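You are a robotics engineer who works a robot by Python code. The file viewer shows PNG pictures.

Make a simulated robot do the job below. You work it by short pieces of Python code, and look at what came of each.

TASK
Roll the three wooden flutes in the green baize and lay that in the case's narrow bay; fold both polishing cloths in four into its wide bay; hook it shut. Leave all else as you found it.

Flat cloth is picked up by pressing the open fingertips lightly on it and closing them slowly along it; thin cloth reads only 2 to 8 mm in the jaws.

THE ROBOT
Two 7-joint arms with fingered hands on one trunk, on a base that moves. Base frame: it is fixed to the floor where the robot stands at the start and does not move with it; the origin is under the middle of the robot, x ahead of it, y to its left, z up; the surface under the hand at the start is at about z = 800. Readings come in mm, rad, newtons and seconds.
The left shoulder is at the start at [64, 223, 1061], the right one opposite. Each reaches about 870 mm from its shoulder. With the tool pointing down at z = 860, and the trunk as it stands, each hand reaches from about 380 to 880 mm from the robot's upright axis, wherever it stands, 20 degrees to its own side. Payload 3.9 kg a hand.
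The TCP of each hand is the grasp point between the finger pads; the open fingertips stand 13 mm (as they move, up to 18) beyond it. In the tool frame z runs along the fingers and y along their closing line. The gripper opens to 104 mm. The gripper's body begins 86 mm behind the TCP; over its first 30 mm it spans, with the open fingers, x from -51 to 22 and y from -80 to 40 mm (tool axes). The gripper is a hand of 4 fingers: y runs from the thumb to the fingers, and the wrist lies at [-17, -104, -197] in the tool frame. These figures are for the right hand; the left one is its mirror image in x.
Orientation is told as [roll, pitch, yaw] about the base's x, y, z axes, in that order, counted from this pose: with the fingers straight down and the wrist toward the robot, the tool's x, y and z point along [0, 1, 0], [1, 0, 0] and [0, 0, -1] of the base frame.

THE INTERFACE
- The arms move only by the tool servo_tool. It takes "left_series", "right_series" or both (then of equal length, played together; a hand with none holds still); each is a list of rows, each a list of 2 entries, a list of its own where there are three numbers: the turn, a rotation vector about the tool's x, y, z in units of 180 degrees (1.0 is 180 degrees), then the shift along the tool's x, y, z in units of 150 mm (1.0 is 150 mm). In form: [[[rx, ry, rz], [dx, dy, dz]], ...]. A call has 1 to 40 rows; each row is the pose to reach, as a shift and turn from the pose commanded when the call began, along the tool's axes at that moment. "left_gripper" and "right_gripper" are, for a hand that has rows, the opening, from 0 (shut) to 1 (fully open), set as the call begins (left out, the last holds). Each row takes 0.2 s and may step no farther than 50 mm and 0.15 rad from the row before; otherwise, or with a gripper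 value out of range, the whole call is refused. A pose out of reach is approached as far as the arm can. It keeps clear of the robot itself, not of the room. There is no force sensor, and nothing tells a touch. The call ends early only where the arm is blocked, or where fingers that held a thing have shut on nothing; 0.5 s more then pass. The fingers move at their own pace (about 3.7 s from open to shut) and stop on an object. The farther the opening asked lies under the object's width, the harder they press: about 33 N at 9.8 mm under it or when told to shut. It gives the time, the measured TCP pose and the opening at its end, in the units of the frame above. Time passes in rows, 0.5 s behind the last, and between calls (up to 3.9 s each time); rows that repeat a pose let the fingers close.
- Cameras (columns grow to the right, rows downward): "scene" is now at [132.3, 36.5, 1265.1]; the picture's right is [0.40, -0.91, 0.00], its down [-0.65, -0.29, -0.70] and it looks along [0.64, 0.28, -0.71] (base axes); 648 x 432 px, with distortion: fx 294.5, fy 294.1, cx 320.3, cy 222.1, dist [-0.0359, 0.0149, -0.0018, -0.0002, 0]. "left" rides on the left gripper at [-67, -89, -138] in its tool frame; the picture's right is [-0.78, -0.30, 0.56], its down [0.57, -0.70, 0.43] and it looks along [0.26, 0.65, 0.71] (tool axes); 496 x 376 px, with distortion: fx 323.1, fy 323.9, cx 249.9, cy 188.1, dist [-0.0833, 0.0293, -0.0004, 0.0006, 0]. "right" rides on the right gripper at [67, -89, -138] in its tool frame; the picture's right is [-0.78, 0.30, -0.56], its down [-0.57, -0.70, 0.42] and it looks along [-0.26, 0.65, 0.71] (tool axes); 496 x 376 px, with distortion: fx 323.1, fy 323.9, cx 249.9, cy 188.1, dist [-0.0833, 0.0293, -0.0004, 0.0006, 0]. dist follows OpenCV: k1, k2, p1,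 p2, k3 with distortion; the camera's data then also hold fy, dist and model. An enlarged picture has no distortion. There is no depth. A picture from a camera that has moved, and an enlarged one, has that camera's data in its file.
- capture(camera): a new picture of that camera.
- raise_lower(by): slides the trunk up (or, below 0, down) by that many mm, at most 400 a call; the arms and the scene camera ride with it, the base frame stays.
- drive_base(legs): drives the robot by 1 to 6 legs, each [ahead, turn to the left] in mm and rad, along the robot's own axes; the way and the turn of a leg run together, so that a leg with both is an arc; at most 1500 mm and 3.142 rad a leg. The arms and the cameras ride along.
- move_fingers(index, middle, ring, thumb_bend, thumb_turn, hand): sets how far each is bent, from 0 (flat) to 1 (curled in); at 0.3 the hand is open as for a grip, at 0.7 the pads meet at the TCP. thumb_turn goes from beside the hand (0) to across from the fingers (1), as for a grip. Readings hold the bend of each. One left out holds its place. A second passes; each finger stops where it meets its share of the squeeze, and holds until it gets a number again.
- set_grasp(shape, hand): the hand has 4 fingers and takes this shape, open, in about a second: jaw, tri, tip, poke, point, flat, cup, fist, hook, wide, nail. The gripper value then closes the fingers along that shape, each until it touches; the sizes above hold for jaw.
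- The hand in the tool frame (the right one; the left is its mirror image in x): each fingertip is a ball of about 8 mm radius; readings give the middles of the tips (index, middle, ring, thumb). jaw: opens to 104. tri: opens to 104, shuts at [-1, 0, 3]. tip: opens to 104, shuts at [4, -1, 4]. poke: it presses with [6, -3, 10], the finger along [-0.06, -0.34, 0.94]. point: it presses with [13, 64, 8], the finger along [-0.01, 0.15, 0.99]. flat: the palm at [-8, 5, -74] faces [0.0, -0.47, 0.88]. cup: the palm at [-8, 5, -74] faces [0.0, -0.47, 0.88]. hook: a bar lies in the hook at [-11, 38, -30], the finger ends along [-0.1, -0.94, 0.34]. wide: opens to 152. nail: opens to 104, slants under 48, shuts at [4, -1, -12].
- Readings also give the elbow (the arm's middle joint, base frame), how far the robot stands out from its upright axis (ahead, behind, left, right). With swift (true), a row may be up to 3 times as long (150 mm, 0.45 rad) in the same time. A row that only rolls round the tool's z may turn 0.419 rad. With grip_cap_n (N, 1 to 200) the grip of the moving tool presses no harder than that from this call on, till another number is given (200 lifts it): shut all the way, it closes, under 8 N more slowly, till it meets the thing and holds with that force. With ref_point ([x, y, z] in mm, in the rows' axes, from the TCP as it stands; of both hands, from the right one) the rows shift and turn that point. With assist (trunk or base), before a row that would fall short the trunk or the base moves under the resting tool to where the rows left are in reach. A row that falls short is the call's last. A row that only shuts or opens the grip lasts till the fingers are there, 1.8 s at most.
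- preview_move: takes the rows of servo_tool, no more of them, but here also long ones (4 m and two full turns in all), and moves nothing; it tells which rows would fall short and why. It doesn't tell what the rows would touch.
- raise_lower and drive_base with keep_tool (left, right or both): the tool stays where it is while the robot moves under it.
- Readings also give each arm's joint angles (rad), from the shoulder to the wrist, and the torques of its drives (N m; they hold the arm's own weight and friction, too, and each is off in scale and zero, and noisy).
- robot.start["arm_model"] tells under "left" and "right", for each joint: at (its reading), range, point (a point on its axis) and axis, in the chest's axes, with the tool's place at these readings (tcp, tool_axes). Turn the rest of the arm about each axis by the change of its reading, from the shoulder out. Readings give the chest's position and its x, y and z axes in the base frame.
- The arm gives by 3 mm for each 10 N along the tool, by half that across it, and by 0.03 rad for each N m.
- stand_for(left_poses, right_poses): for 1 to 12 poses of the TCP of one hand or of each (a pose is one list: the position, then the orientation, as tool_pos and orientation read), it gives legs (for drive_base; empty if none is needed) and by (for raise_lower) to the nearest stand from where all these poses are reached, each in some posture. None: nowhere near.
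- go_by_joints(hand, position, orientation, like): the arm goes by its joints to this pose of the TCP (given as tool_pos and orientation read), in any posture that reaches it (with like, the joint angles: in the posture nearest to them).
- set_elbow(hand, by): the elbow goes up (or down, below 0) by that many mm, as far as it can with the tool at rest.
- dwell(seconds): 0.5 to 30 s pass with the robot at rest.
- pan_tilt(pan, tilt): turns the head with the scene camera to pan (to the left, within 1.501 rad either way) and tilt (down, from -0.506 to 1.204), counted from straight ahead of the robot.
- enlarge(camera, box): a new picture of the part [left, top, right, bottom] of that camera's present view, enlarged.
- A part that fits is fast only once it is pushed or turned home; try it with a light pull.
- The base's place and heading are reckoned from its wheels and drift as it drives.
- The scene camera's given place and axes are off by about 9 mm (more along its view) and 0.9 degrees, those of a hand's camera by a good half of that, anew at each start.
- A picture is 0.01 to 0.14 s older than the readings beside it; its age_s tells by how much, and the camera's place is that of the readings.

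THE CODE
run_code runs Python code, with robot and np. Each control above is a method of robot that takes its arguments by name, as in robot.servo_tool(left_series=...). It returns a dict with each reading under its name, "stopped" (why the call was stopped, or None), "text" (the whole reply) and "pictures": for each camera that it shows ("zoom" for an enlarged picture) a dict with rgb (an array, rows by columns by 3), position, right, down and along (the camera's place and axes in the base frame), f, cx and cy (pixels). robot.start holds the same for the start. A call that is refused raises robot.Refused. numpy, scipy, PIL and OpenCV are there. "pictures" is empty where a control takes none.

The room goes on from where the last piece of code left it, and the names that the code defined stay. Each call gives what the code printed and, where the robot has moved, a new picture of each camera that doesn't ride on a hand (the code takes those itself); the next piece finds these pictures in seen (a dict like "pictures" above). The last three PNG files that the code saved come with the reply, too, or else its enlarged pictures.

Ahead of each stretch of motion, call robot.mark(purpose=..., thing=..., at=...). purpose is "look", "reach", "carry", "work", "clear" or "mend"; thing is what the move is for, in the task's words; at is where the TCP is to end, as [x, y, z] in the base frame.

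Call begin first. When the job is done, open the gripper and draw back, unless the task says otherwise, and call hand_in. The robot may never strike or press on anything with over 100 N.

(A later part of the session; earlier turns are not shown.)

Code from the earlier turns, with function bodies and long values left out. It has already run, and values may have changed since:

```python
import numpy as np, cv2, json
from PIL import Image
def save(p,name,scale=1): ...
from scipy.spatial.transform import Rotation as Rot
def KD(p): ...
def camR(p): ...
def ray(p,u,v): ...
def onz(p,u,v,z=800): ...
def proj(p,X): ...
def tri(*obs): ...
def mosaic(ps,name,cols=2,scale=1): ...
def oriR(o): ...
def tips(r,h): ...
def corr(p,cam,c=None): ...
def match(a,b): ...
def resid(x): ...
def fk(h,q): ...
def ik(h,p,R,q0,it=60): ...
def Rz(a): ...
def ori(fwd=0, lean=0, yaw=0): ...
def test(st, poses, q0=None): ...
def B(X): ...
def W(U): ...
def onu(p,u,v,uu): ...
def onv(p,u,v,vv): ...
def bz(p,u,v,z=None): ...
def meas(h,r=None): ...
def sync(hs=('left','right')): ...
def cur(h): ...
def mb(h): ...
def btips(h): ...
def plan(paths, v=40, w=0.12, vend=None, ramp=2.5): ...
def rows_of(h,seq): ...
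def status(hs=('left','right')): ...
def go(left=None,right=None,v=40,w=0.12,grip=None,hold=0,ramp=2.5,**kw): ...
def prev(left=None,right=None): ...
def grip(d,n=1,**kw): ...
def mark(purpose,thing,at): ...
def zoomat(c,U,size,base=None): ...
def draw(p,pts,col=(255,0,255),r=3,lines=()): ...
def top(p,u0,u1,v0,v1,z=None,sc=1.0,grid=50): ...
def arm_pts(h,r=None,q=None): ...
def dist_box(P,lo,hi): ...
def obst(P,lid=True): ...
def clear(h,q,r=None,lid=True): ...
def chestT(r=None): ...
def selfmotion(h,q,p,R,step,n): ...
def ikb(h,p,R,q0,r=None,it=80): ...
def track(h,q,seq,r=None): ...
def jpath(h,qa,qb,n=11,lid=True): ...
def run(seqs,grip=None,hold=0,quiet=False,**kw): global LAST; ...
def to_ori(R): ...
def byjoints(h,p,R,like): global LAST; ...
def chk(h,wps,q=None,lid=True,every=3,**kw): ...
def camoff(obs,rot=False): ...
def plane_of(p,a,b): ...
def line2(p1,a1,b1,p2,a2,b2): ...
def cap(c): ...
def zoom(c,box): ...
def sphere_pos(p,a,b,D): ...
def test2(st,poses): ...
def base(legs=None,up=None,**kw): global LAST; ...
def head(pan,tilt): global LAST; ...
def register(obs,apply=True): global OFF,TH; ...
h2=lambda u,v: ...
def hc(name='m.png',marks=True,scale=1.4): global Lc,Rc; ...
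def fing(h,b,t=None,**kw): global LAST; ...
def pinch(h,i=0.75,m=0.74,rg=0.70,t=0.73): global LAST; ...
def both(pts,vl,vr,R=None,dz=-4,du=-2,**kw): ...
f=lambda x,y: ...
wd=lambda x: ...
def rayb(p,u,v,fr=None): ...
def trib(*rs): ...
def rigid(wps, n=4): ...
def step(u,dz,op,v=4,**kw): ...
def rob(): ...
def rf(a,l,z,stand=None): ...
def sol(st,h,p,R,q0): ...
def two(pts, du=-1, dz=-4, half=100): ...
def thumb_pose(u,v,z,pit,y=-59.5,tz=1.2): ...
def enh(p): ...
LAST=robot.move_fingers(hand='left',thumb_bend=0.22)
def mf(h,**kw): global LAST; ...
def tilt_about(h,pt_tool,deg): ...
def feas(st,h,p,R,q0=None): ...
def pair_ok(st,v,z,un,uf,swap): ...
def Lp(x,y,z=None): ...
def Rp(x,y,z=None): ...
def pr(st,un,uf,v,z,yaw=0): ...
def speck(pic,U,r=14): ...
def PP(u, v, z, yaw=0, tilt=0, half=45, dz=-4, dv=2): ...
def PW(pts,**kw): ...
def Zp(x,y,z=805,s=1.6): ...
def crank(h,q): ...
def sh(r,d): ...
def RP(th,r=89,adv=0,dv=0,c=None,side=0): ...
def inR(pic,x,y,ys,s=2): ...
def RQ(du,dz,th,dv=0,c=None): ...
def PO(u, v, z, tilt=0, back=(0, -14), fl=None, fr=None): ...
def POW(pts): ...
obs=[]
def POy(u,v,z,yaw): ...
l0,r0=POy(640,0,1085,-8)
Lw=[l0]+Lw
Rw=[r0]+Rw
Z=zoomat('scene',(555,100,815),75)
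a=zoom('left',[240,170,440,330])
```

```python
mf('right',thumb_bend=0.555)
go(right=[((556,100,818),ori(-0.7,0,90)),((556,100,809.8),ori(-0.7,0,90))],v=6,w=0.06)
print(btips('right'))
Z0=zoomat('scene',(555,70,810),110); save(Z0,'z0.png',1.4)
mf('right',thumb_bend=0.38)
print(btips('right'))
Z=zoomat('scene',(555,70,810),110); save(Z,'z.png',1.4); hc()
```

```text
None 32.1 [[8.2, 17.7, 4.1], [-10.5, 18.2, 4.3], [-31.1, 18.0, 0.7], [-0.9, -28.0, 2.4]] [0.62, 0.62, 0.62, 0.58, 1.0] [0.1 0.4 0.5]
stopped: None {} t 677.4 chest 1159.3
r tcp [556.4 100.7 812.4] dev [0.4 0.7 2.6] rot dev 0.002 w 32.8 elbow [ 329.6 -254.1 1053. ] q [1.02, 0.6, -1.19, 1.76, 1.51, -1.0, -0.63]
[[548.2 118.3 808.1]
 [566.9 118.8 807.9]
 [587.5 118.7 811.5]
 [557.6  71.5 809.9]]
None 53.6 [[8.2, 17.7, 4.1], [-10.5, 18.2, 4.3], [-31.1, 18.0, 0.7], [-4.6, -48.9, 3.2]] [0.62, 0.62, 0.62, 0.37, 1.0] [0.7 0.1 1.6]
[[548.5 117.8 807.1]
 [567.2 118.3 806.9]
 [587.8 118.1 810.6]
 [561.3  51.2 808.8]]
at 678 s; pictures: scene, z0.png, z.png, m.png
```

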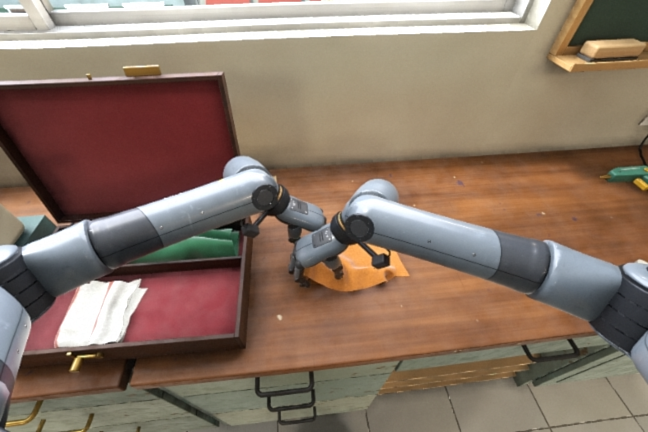

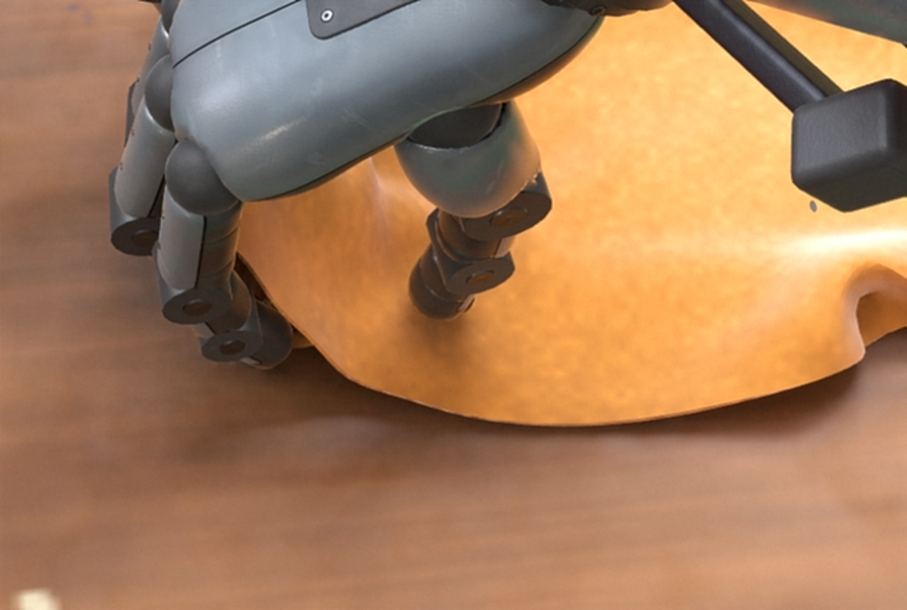

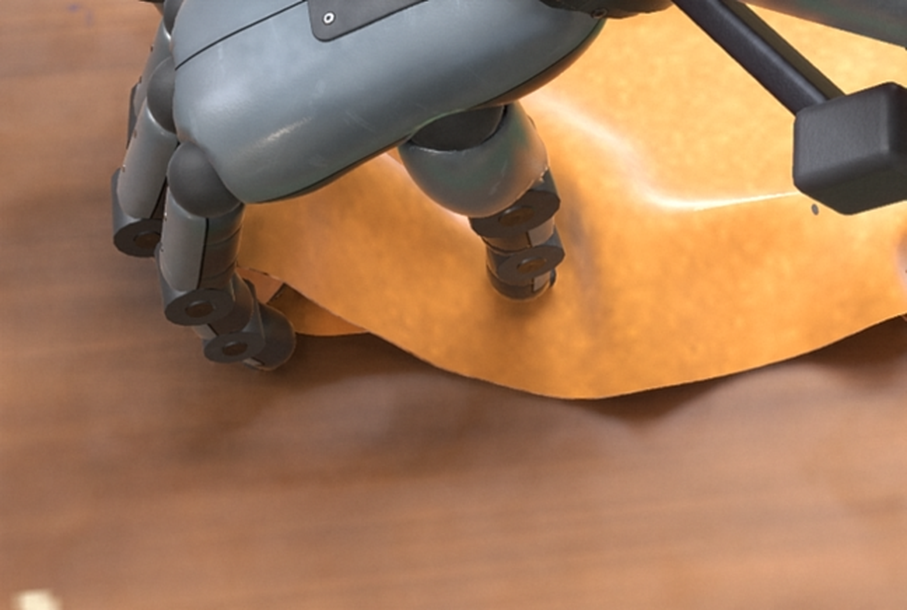

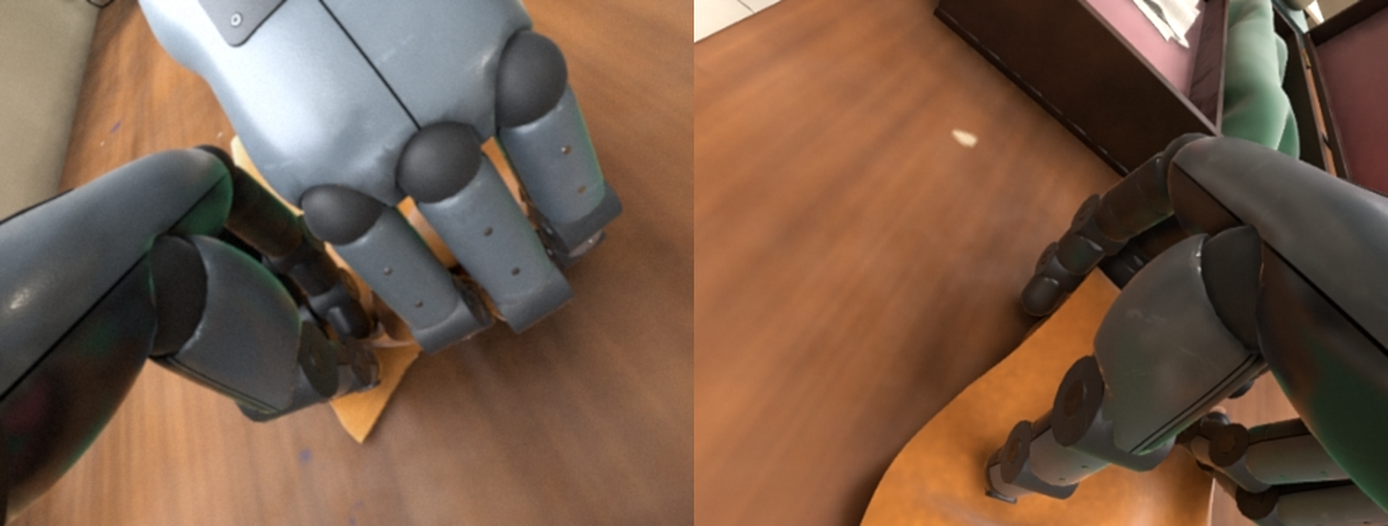

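```python
go(right=[((555,106,830),ori(0,0,90)),((548,95,868),ori(0,0,90))],v=12,w=0.06)
Z=zoomat('scene',(575,70,810),150); save(Z,'z.png',1.6); hc()
a=zoom('left',[240,150,470,340]); save(a,'a.png',1.8)
```

```text
stopped: None {} t 680.1 chest 1159.9
r tcp [547.9  95.  868.3] dev [-0.1 -0.   0.3] rot dev 0.005 w 53.9 elbow [ 328.3 -271.2 1077. ] q [1.07, 0.68, -1.13, 1.88, 1.57, -1.06, -0.56]
at 680 s; pictures: scene, z.png, m.png, a.png
```

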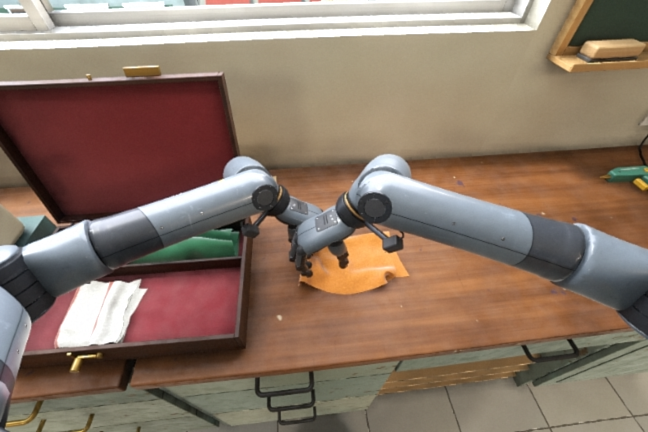

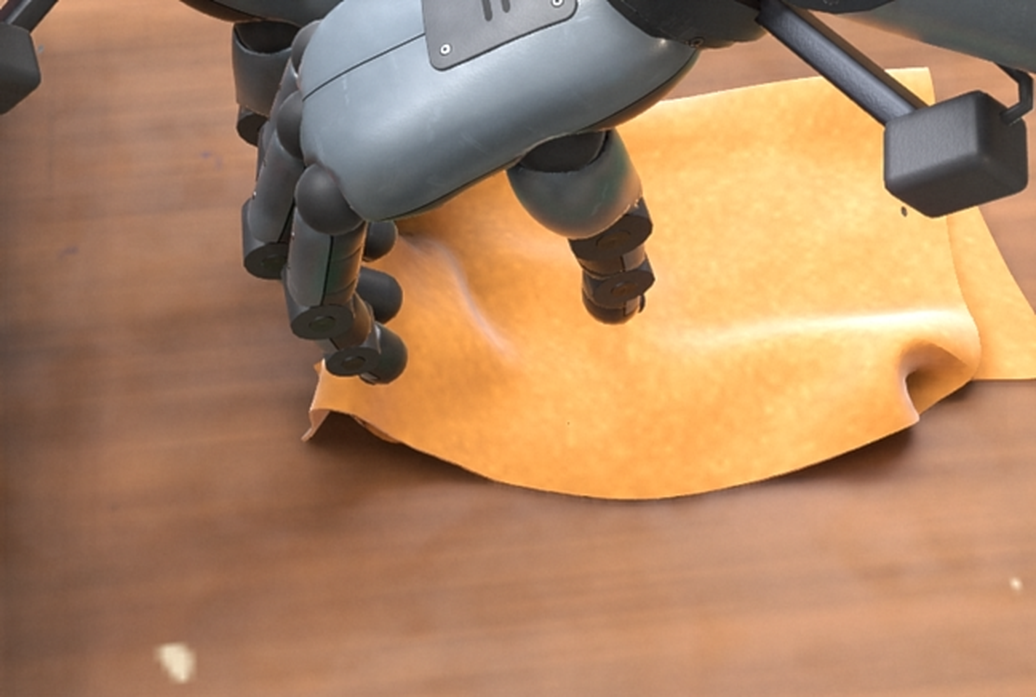

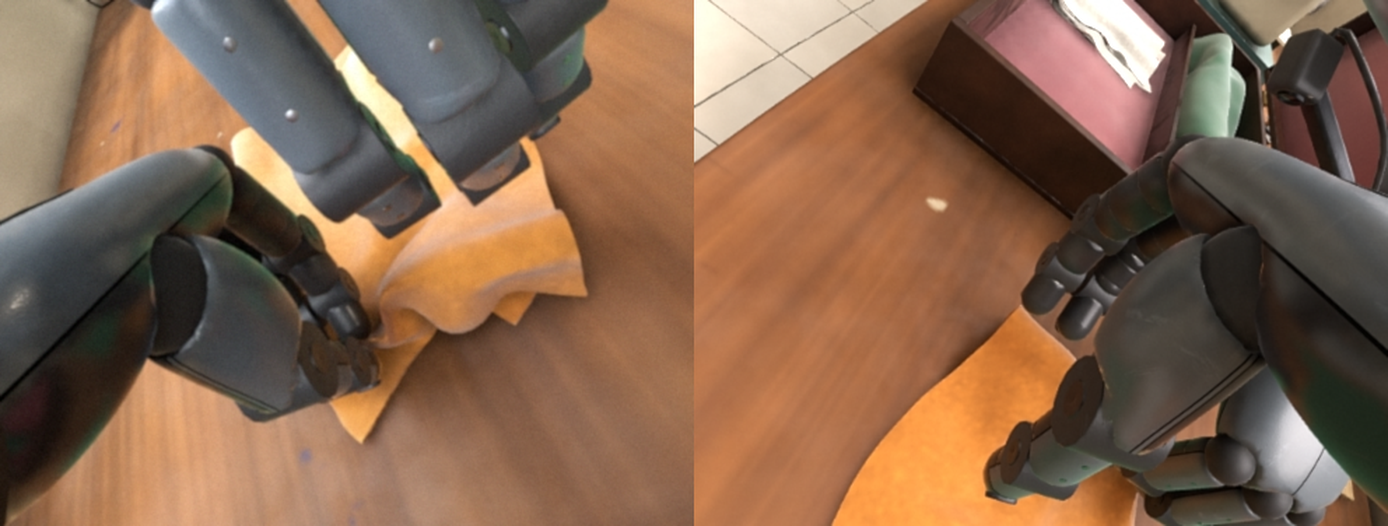

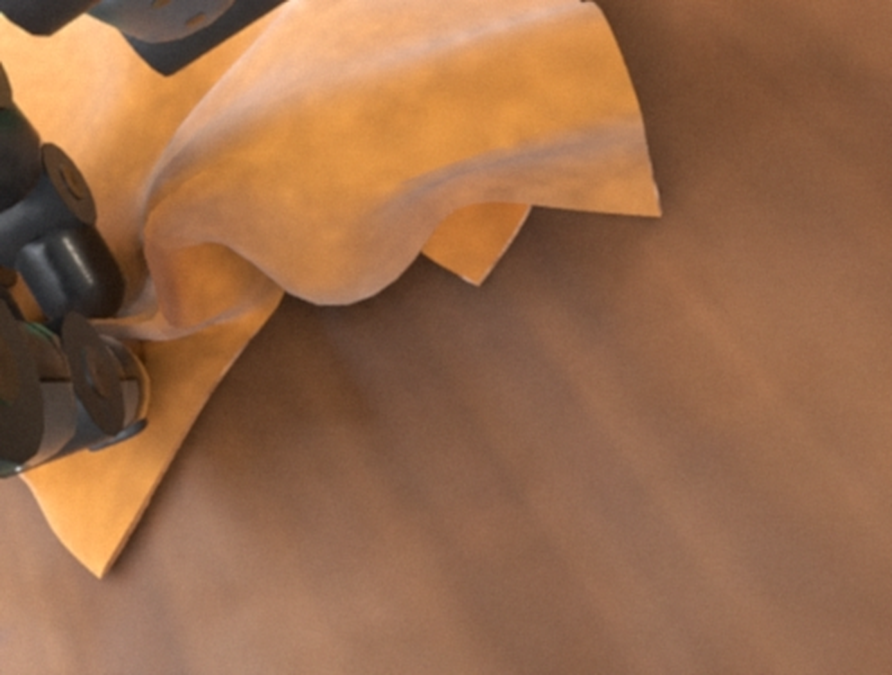

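```python
print('T corner',trib(rayb(Z,303/1.6,440/1.6),rayb(a,661/1.8,215/1.8)),'U corner',bz(a,477/1.8,285/1.8,805))
print('T hem',[Zp(*p,801) for p in ((400,443),(500,483),(630,500),(800,466),(918,421),(972,380))],'U low',Zp(1035,378,799),'far',Zp(928,68,802))
ql=LAST['left_joint angles']; qr=LAST['right_joint angles']
for h,q0,P in (('left',ql,[((575,120,817),ori(0,0,-10)),((575,120,817),ori(0,0,-25)),((580,160,910),ori(0,0,-25)),((640,100,1080),ori(0,0,-14)),((750,80,930),ori(0,0,-14)),((660,100,842),ori(-25,0,-14))]),
               ('right',qr,[((575,-55,813),ori(0,0,10)),((575,-55,813),ori(0,0,0)),((580,-110,910),ori(0,0,10)),((590,-110,1080),ori(0,0,-14)),((700,-130,930),ori(0,0,-14)),((610,-110,842),ori(-25,0,-14))])):
    for p,R in P:
        q,ep,er,mg,_=ikb(h,np.array(p,float),R,q0); print(h,p,np.round(q,2).tolist(),'ep %.0f mg %.2f'%(ep,mg)); q0=q
Z2=zoomat('scene',(565,-55,810),70); save(Z2,'z2.png',1.4)
```

```text
T corner (array([556.2, 139.4, 799.5]), [0.5, 0.5]) U corner [581.4 136.1 805. ]
T hem [array([550.7, 110. , 801. ]), array([533.9,  80.8, 801. ]), array([524.1,  42.4, 801. ]), array([529.8, -11.2, 801. ]), array([541.1, -51.1, 801. ]), array([553.6, -71.8, 801. ])] U low [553.3 -92.6 799. ] far [679.4 -90.6 802. ]
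left (575, 120, 817) [0.32, 0.74, -0.91, 2.21, 0.1, -1.5, 1.22] ep 0 mg 0.30
left (575, 120, 817) [0.34, 0.87, -0.9, 2.24, 0.24, -1.29, 1.03] ep 0 mg 0.27
left (580, 160, 910) [0.42, 1.13, -0.72, 2.46, 0.56, -1.36, 1.06] ep 0 mg 0.06
left (640, 100, 1080) [1.59, 1.28, -1.3, 2.25, 1.21, -1.35, 1.4] ep 0 mg 0.27
left (750, 80, 930) [1.22, 0.96, -1.29, 1.79, 0.84, -1.16, 1.26] ep 0 mg 0.72
left (660, 100, 842) [1.22, 0.92, -1.39, 1.78, 1.22, -1.25, 1.17] ep 0 mg 0.73
right (575, -55, 813) [0.63, 0.9, -1.08, 2.08, 0.45, -1.08, 0.93] ep 0 mg 0.43
right (575, -55, 813) [0.62, 0.85, -1.09, 2.08, 0.36, -1.2, 1.11] ep 0 mg 0.43
right (580, -110, 910) [0.76, 1.15, -0.94, 2.22, 0.79, -1.1, 0.85] ep 0 mg 0.30
right (590, -110, 1080) [1.56, 1.31, -1.27, 2.25, 1.21, -1.34, 1.35] ep 0 mg 0.27
right (700, -130, 930) [1.22, 0.95, -1.28, 1.78, 0.84, -1.16, 1.24] ep 0 mg 0.74
right (610, -110, 842) [1.21, 0.92, -1.38, 1.77, 1.22, -1.24, 1.14] ep 0 mg 0.75
at 680 s; pictures: z2.png
```

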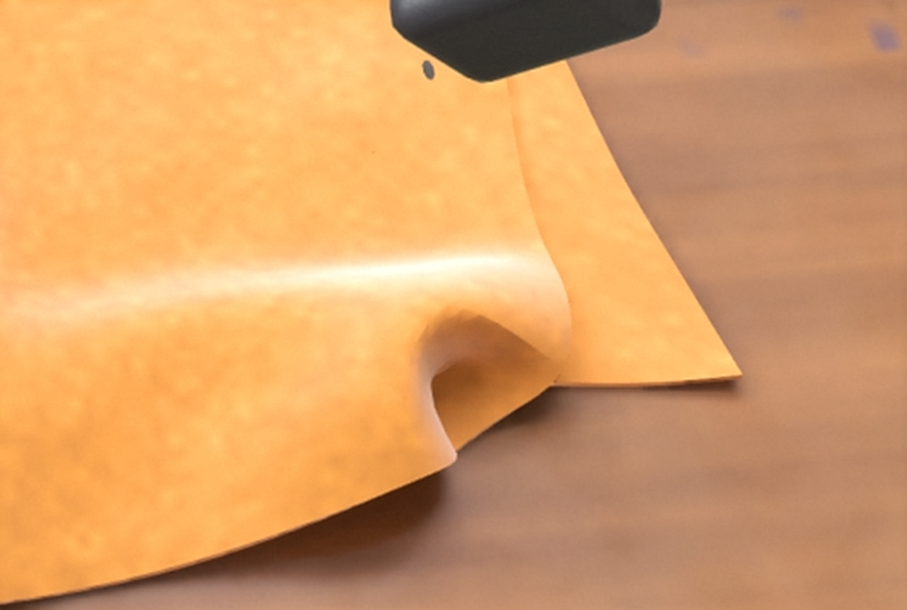

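```python
mark('mend','orange polishing cloth',(640,113,816))
grip({'left':24},n=3)
go(left=[((640,113,815.3),ori(0.8,0,-90))],v=6,w=0.06)
mf('left',thumb_bend=0.34)
go(left=[((640,114,845),ori(0,0,-90)),((650,150,915),ori(0,0,-70))],right=[((547,80,868),ori(0,0,90)),((540,42,850),ori(0,0,90))],v=20,w=0.08,grip={'right':42})
Z=zoomat('scene',(600,30,800),200); save(Z,'z.png',1.6); hc()
```

```text
stopped: None {} t 681.3 chest 1159.9
l tcp [640.1 113.1 821. ] dev [0.1 0.1 0. ] rot dev 0.002 w 25.5 elbow [ 436.4  490.9 1054.1] q [0.72, 0.99, -0.88, 1.85, 1.48, -0.98, -0.53]
stopped: None {} t 682.4 chest 1160.0
l tcp [640.9 112.1 818.5] dev [ 0.9 -0.9  3.2] rot dev 0.004 w 24.1 elbow [ 435.3  491.2 1052. ] q [0.71, 0.98, -0.87, 1.85, 1.48, -0.96, -0.55]
None 59.2 [[-9.3, 19.8, 3.8], [10.5, 20.4, 3.9], [30.6, 19.8, 0.8], [4.9, -53.0, 3.1]] [0.61, 0.61, 0.61, 0.35, 1.0] [ 0.2 -1.1  2.4]
stopped: None {} t 685.5 chest 1159.5
l tcp [650.5 150.  915.3] dev [ 0.5 -0.   0.3] rot dev 0.007 w 60.2 elbow [ 417.4  535.7 1104.1] q [0.71, 1.22, -0.75, 2.09, 1.39, -0.97, -0.05]
r tcp [540.6  42.3 850.1] dev [0.6 0.3 0.1] rot dev 0.004 w 42.7 elbow [ 298.4 -301.1 1074.1] q [0.99, 0.8, -1.1, 1.92, 1.61, -1.06, -0.67]
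at 686 s; pictures: scene, z.png, m.png
```

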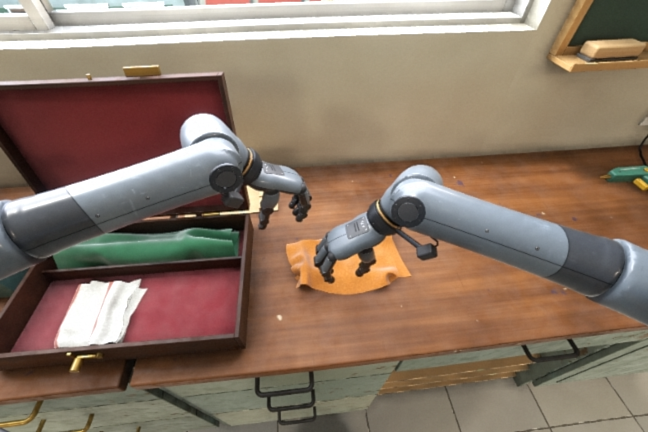

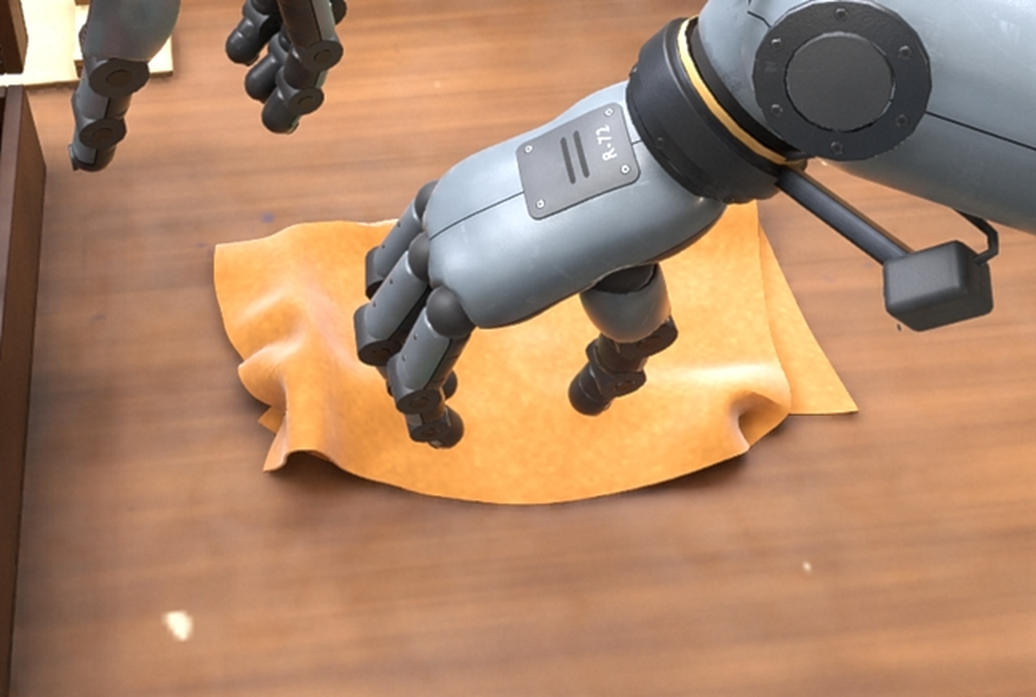

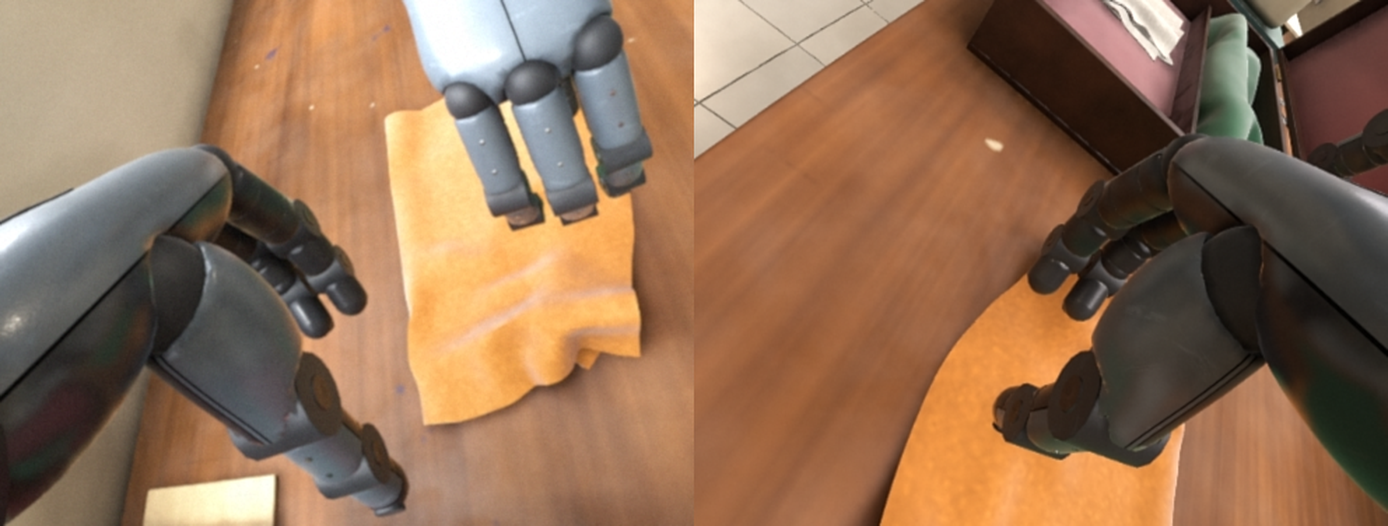

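```python
print([Rp(*p,801) for p in ((1026,278),(990,305),(955,345),(920,410),(890,510))])
Image.fromarray(top(Z,490,740,-150,200,z=800,sc=2.6)).save('t.png')
def OL(lean,yaw=90): return Rot.from_euler('y',-np.radians(lean)).as_matrix()@ori(0,0,yaw)
Rw=[((533,38,812),OL(0)),((560,38,862),OL(5)),((630,38,905),OL(20)),((710,38,895),OL(35)),((760,38,850),OL(45))]
chk('right',Rw,every=2); prev(right=Rw)
```

```text
[array([537.6, 102.4, 801. ]), array([526.1,  74.8, 801. ]), array([519.6,  46.1, 801. ]), array([519. ,  12.7, 801. ]), array([526.2, -24.8, 801. ])]
0 [536.7  40.7 835.8] [0.96, 0.8, -1.12, 1.92, 1.6, -1.04, -0.69] mg 0.60 el [ 295.  -301.4 1067.8] {'case': 262, 'bench': 146, 'wall': 358, 'lid': 295}
2 [551.2  38.  849.1] [0.98, 0.81, -1.1, 1.92, 1.58, -1.03, -0.7] mg 0.59 el [ 296.  -303.  1073.1] {'case': 270, 'bench': 160, 'wall': 354, 'lid': 296}
4 [602.9  38.  897.2] [1.04, 0.81, -1.06, 1.91, 1.51, -0.98, -0.73] mg 0.61 el [ 306.5 -300.3 1089. ] {'case': 295, 'bench': 207, 'wall': 333, 'lid': 287}
6 [665.9  38.  902.8] [1.05, 0.75, -1.07, 1.8, 1.36, -0.85, -0.83] mg 0.71 el [ 317.  -287.2 1082.8] {'case': 293, 'bench': 205, 'wall': 303, 'lid': 272}
8 [731.3  38.  883. ] [1.03, 0.64, -1.11, 1.61, 1.23, -0.65, -0.97] mg 0.90 el [ 328.3 -263.6 1063.4] {'case': 275, 'bench': 170, 'wall': 267, 'lid': 254}
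10 [760.  38. 850.] [1.0, 0.56, -1.14, 1.47, 1.18, -0.51, -1.08] mg 0.96 el [ 332.2 -244.9 1045.2] {'case': 256, 'bench': 128, 'wall': 251, 'lid': 246}
every row is in reach
right fingertips at the last pose, as now bent (base frame): [[675.0, 334.0, 841.0], [688.0, 340.0, 855.0], [699.0, 344.0, 873.0], [701.0, 281.0, 848.0]]
at 686 s; pictures: scene, t.png
```

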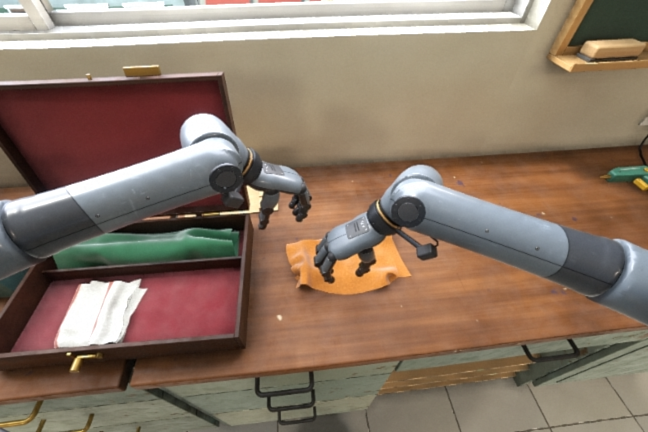

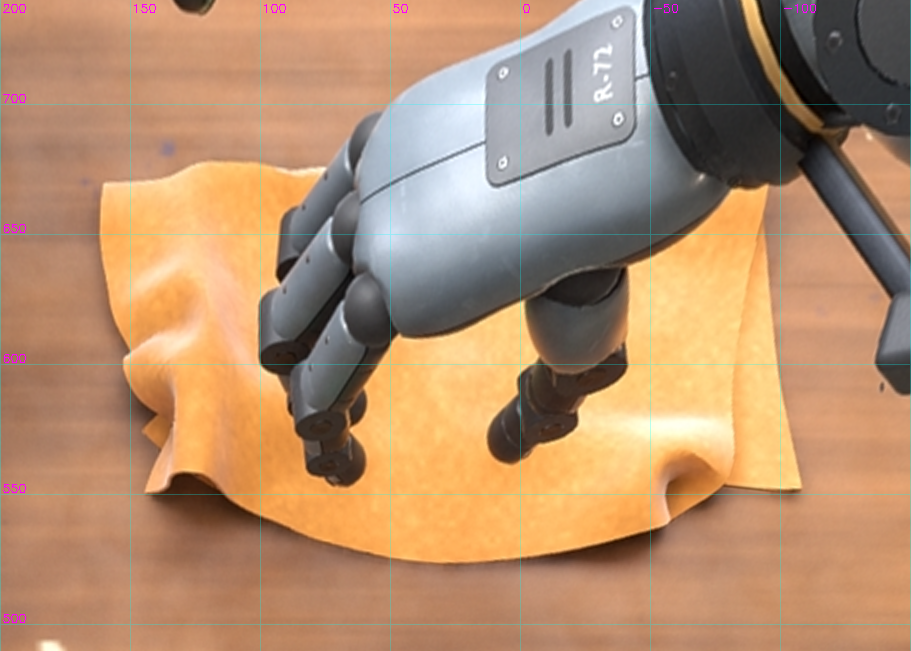

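```python
mark('mend','orange polishing cloth',(531,30,812))
go(left=[((630,175,900),ori(0,0,-50)),((612,185,890),ori(0,0,-35))],right=[((532,32,826),ori(0.5,0,90)),((531,30,809.5),ori(0.5,0,90))],v=12,w=0.1,grip={'left':42})
grip({'right':13},n=6); pinch('right')
go(right=[((550,30,858),OL(4))],v=12,w=0.06)
Z=zoomat('scene',(590,30,810),200); save(Z,'z.png',1.6); hc()
```

```text
stopped: None {} t 687.4 chest 1159.7
l tcp [611.5 184.8 890.5] dev [-0.5 -0.2  0.5] rot dev 0.005 w 40.6 elbow [ 370.   568.9 1089.8] q [0.43, 1.3, -0.74, 2.36, 0.72, -1.04, 0.86]
r tcp [531.1  30.3 812.3] dev [0.1 0.3 2.8] rot dev 0.008 w 42.8 elbow [ 285.  -305.3 1058. ] q [0.92, 0.82, -1.13, 1.91, 1.58, -1.01, -0.74]
stopped: None {} t 689.9 chest 1159.6
r tcp [531.1  30.7 811.5] dev [0.1 0.7 2. ] rot dev 0.005 w 7.6 elbow [ 285.  -305.3 1058. ] q [0.92, 0.82, -1.13, 1.91, 1.58, -1.01, -0.74]
None 1.4 [[7.0, 5.3, 1.2], [-11.0, 2.3, -1.3], [-30.2, 8.5, 2.1], [0.9, -8.7, 2.9]] [0.72, 0.72, 0.7, 0.68, 1.0] [0.2 0.4 2.4]
stopped: None {} t 692.5 chest 1161.0
r tcp [550.1  29.8 857.8] dev [ 0.1 -0.2 -0.2] rot dev 0.005 w 1.4 elbow [ 290.6 -309.8 1079.9] q [0.98, 0.85, -1.09, 1.95, 1.59, -1.03, -0.7]
at 693 s; pictures: scene, z.png, m.png
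```

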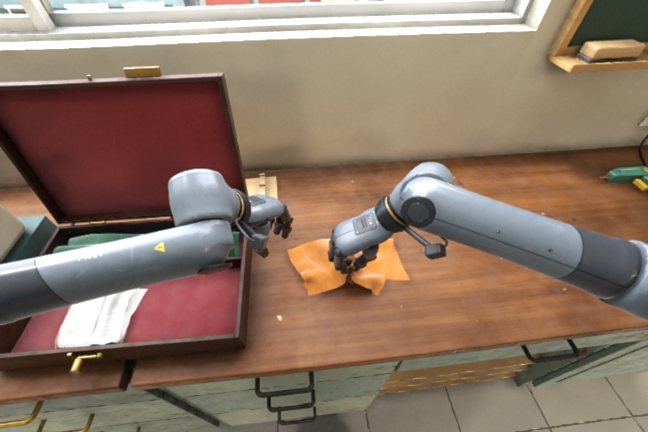

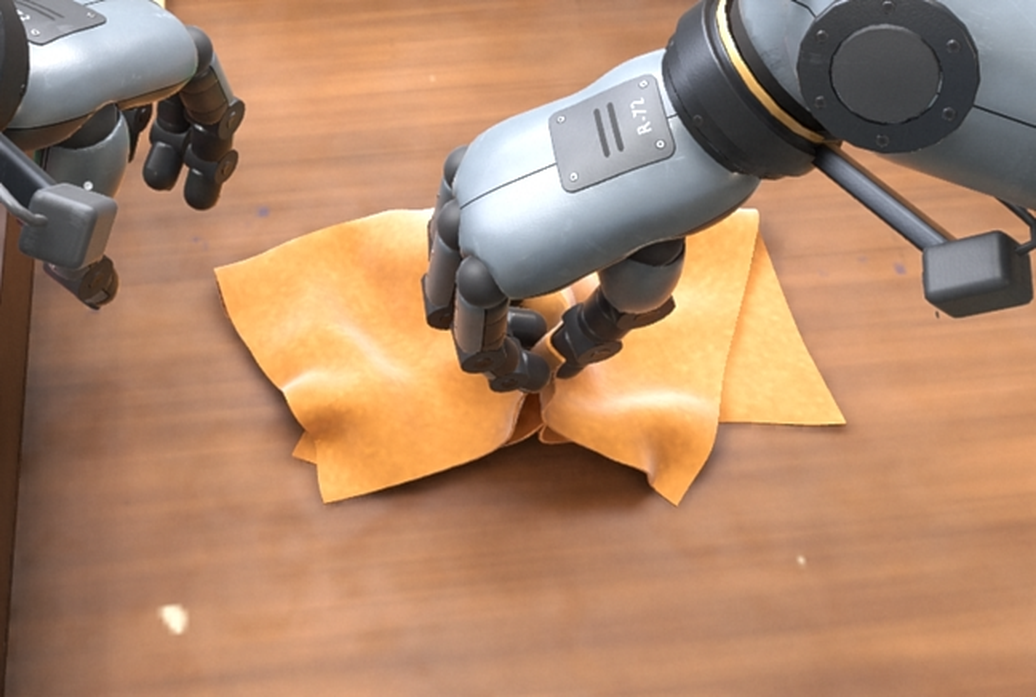

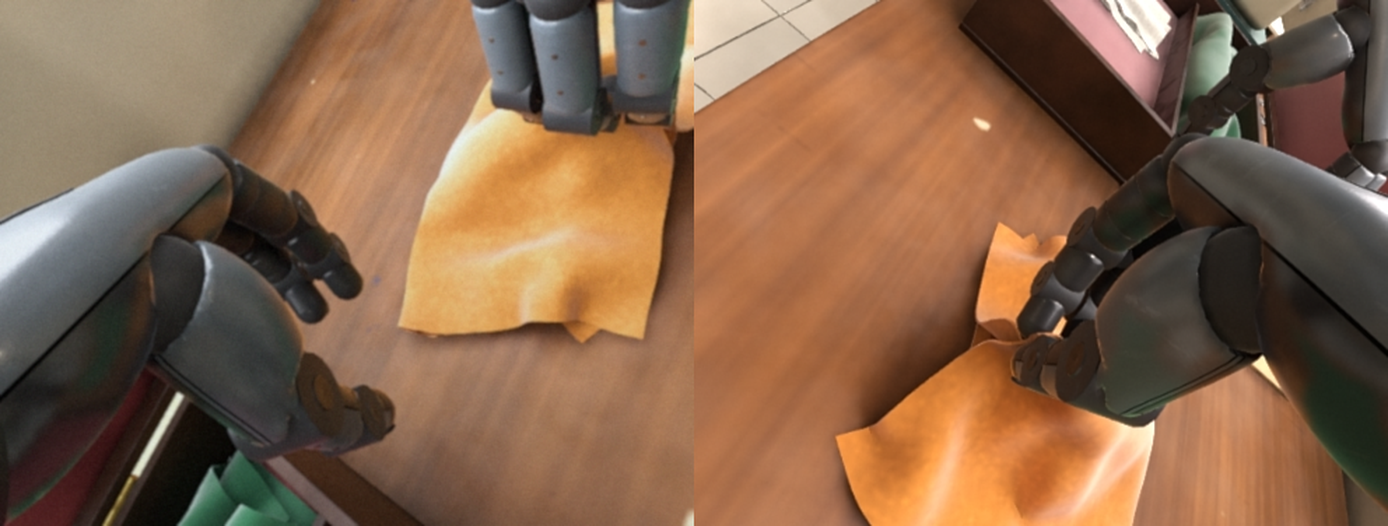

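```python
go(right=[((620,30,912),OL(16)),((700,30,915),OL(32)),((775,30,862),OL(45))],v=18,w=0.08)
Z=zoomat('scene',(650,30,810),220); save(Z,'z.png',1.6); hc()
```

```text
stopped: None {} t 696.5 chest 1160.3
r tcp [774.6  29.9 862.2] dev [-0.4 -0.1  0.2] rot dev 0.003 w 1.3 elbow [ 339.  -240.8 1053.3] q [1.03, 0.55, -1.11, 1.42, 1.27, -0.54, -1.16]
at 696 s; pictures: scene, z.png, m.png
```

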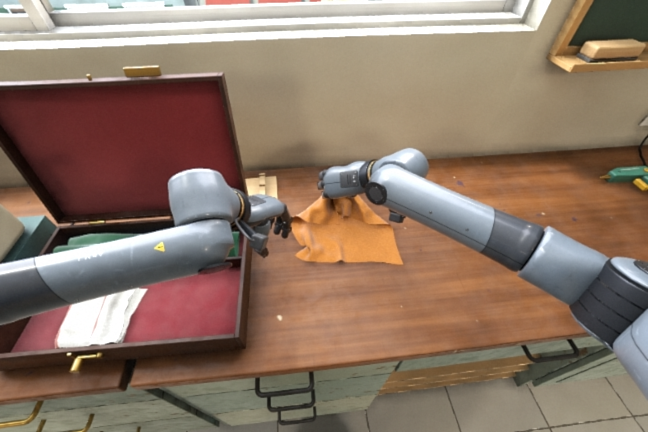

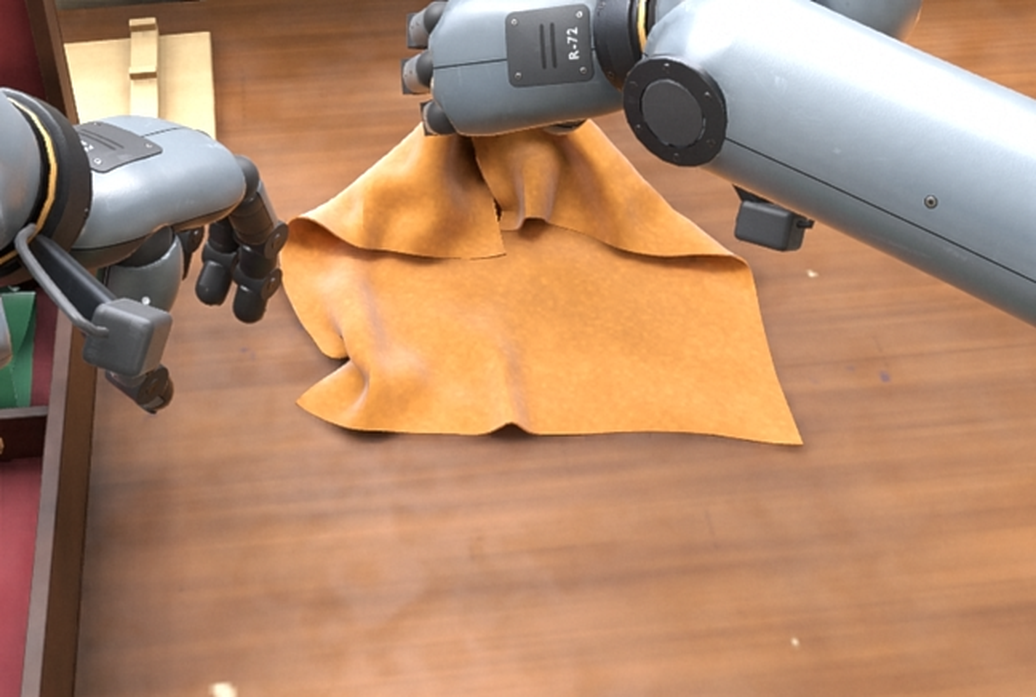

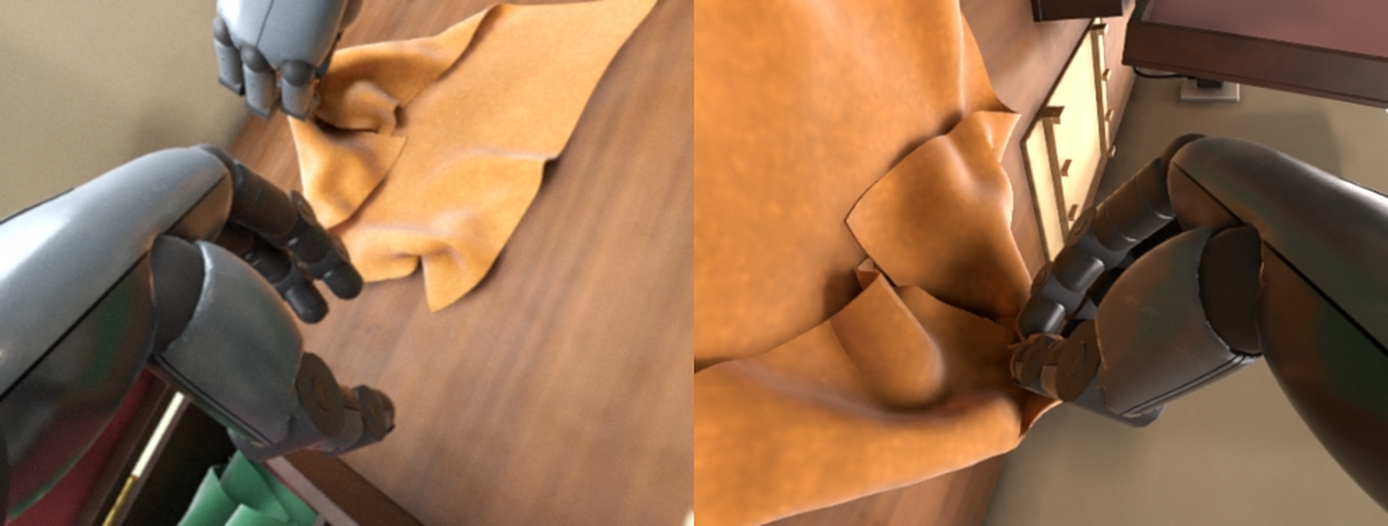

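```python
go(right=[((778,30,845),OL(45))],v=10,w=0.06)
grip({'right':42},n=3)
go(right=[((745,20,895),OL(35,85)),((660,-70,925),OL(12,50)),((620,-150,900),ori(0,0,20))],v=28,w=0.1)
Z=zoomat('scene',(660,10,800),200); save(Z,'z.png',1.6)
Image.fromarray(top(Z,560,820,-160,200,z=799,sc=2.6)).save('t.png'); hc()
```

```text
stopped: None {} t 697.7 chest 1160.3
r tcp [778.   29.9 844.9] dev [-0.  -0.1 -0.1] rot dev 0.003 w 1.3 elbow [ 340.4 -233.7 1047. ] q [1.02, 0.52, -1.12, 1.36, 1.29, -0.52, -1.21]
stopped: None {} t 699.5 chest 1160.3
r tcp [778.2  29.9 845.3] dev [ 0.2 -0.1  0.3] rot dev 0.003 w 41.7 elbow [ 340.5 -233.7 1047.8] q [1.02, 0.52, -1.12, 1.36, 1.29, -0.52, -1.21]
stopped: None {} t 703.3 chest 1159.5
r tcp [ 620.3 -149.9  900.2] dev [0.3 0.1 0.2] rot dev 0.005 w 41.7 elbow [ 212.4 -358.9 1085.8] q [0.76, 1.11, -0.87, 2.01, 1.02, -0.98, 0.45]
at 703 s; pictures: scene, z.png, t.png, m.png
```

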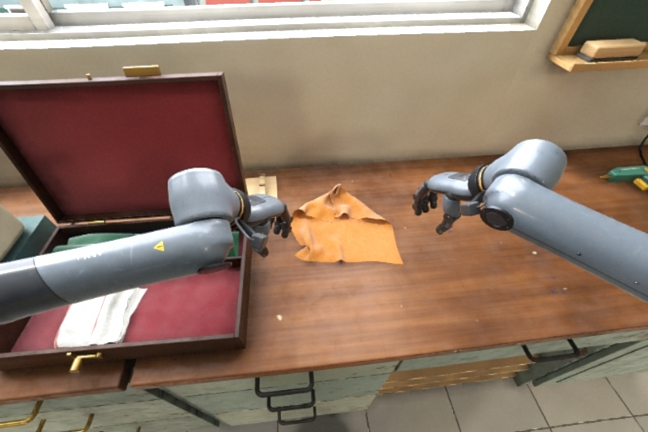

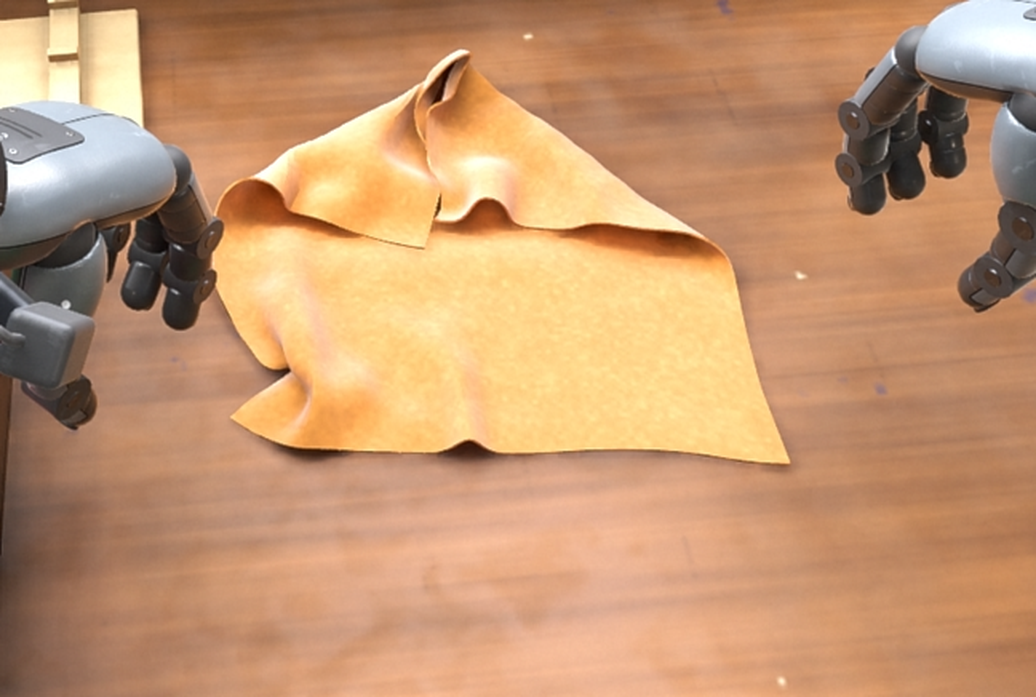

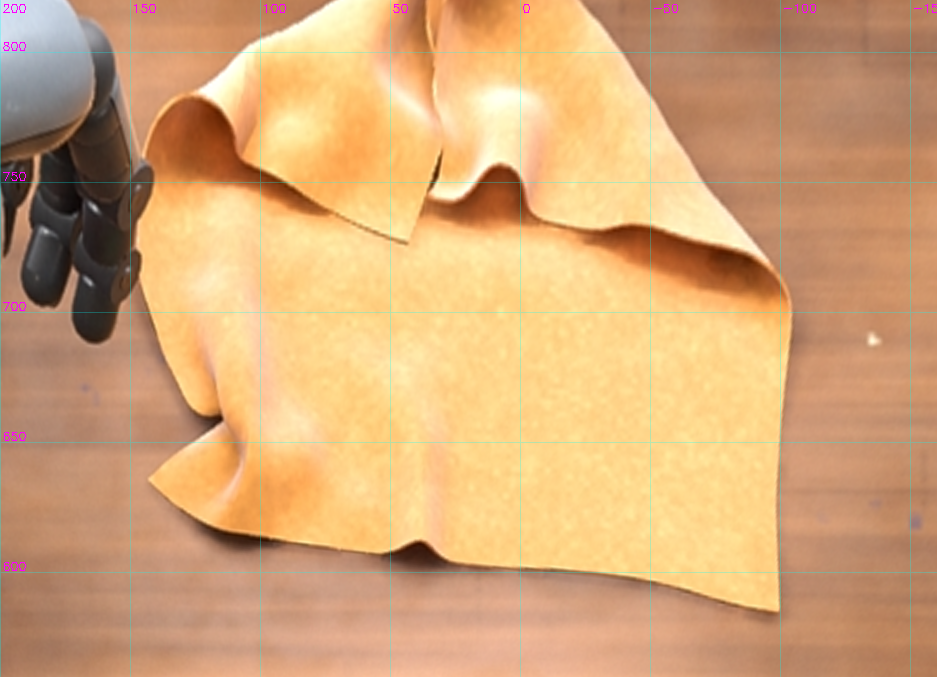

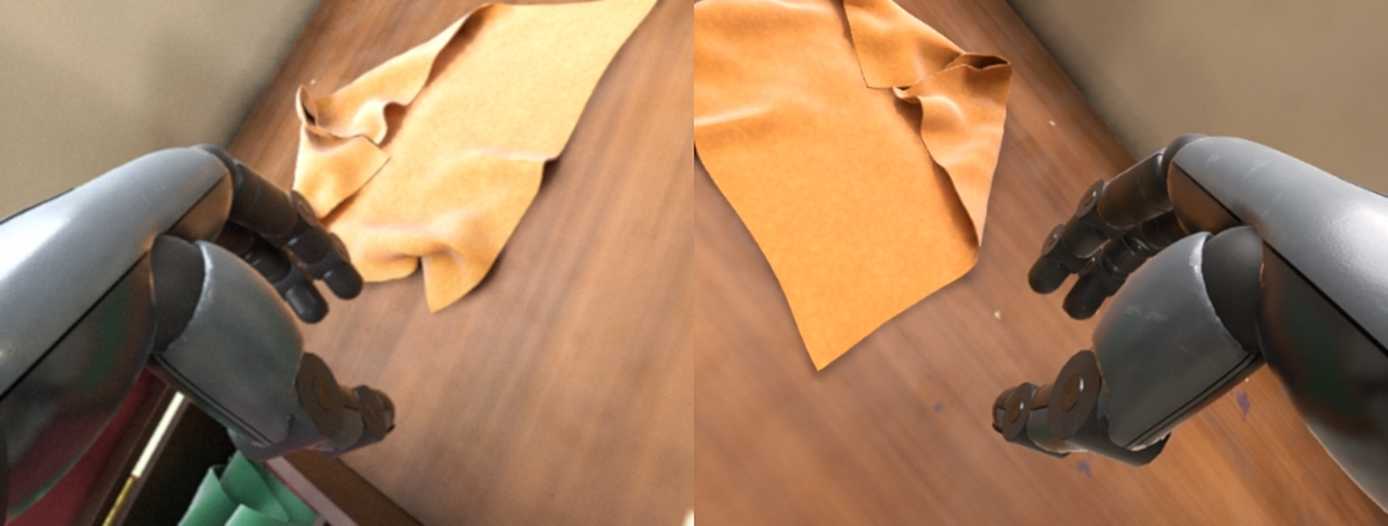

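```python
print('hem by R',Rp(819,371,800),Rp(770,262,800),'edge',Rp(890,320,800)); print('hem by L',Lp(433,311,808),Lp(485,277,806),Lp(540,185,805))
mark('reach','orange polishing cloth',(635,10,815))
Lw=[((640,130,868),ori(0,0,-15)),((648,101,838),ori(0.5,0,-4))]; Rw=[((620,-105,865),ori(0,0,17)),((620,-82,834),ori(0.5,0,16))]
chk('left',Lw); prev(left=Lw+[((648,101,815),ori(0.5,0,-4))],right=Rw+[((620,-82,811),ori(0.5,0,16))])
go(left=Lw,right=Rw,v=22,w=0.1)
print(btips('left'));print(btips('right')); hc()
```

```text
hem by R [578.4 -97.  800. ] [592.6 -37.5 800. ] edge [623.8 -96.9 800. ]
hem by L [632.2 144.5 808. ] [613.4 116.4 806. ] [606.9  55.3 805. ]
0 [616.1 178.5 889.5] [0.46, 1.26, -0.76, 2.34, 0.69, -1.09, 0.89] mg 0.17 el [ 377.2  561.4 1081.5] {'case': 144, 'bench': 200, 'wall': 350, 'lid': 154}
3 [638.4 134.4 870.6] [0.58, 0.98, -0.9, 2.19, 0.46, -1.35, 1.17] mg 0.32 el [ 412.6  503.  1030.7] {'case': 131, 'bench': 181, 'wall': 340, 'lid': 155}
6 [648. 101. 838.] [0.63, 0.78, -1.0, 2.02, 0.3, -1.48, 1.39] mg 0.49 el [426.3 452.4 999.5] {'case': 97, 'bench': 148, 'wall': 338, 'lid': 171}
every row is in reach
left fingertips at the last pose, as now bent (base frame): [[591.0, 326.0, 811.0], [586.0, 345.0, 811.0], [580.0, 366.0, 814.0], [533.0, 318.0, 812.0]]
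right fingertips at the last pose, as now bent (base frame): [[619.0, 171.0, 808.0], [631.0, 155.0, 808.0], [644.0, 138.0, 812.0], [578.0, 128.0, 808.0]]
stopped: None {} t 705.3 chest 1160.4
l tcp [648.6 101.  838. ] dev [0.6 0.  0. ] rot dev 0.005 w 40.6 elbow [ 425.9  453.1 1000.2] q [0.63, 0.78, -1.0, 2.02, 0.3, -1.48, 1.39]
r tcp [620.1 -82.  833.9] dev [ 0.1  0.  -0.1] rot dev 0.005 w 41.7 elbow [ 234.9 -326.7 1036. ] q [0.71, 0.91, -1.01, 1.96, 0.67, -0.99, 0.69]
[[675.7  90.1 834.6]
 [678.  109.6 833.9]
 [680.3 130.9 837.1]
 [618.5 102.9 834.4]]
[[ 645.3  -65.7  829.4]
 [ 651.1  -85.3  830.2]
 [ 657.7 -105.   833.8]
 [ 590.9  -89.8  831.5]]
at 705 s; pictures: scene, m.png
```

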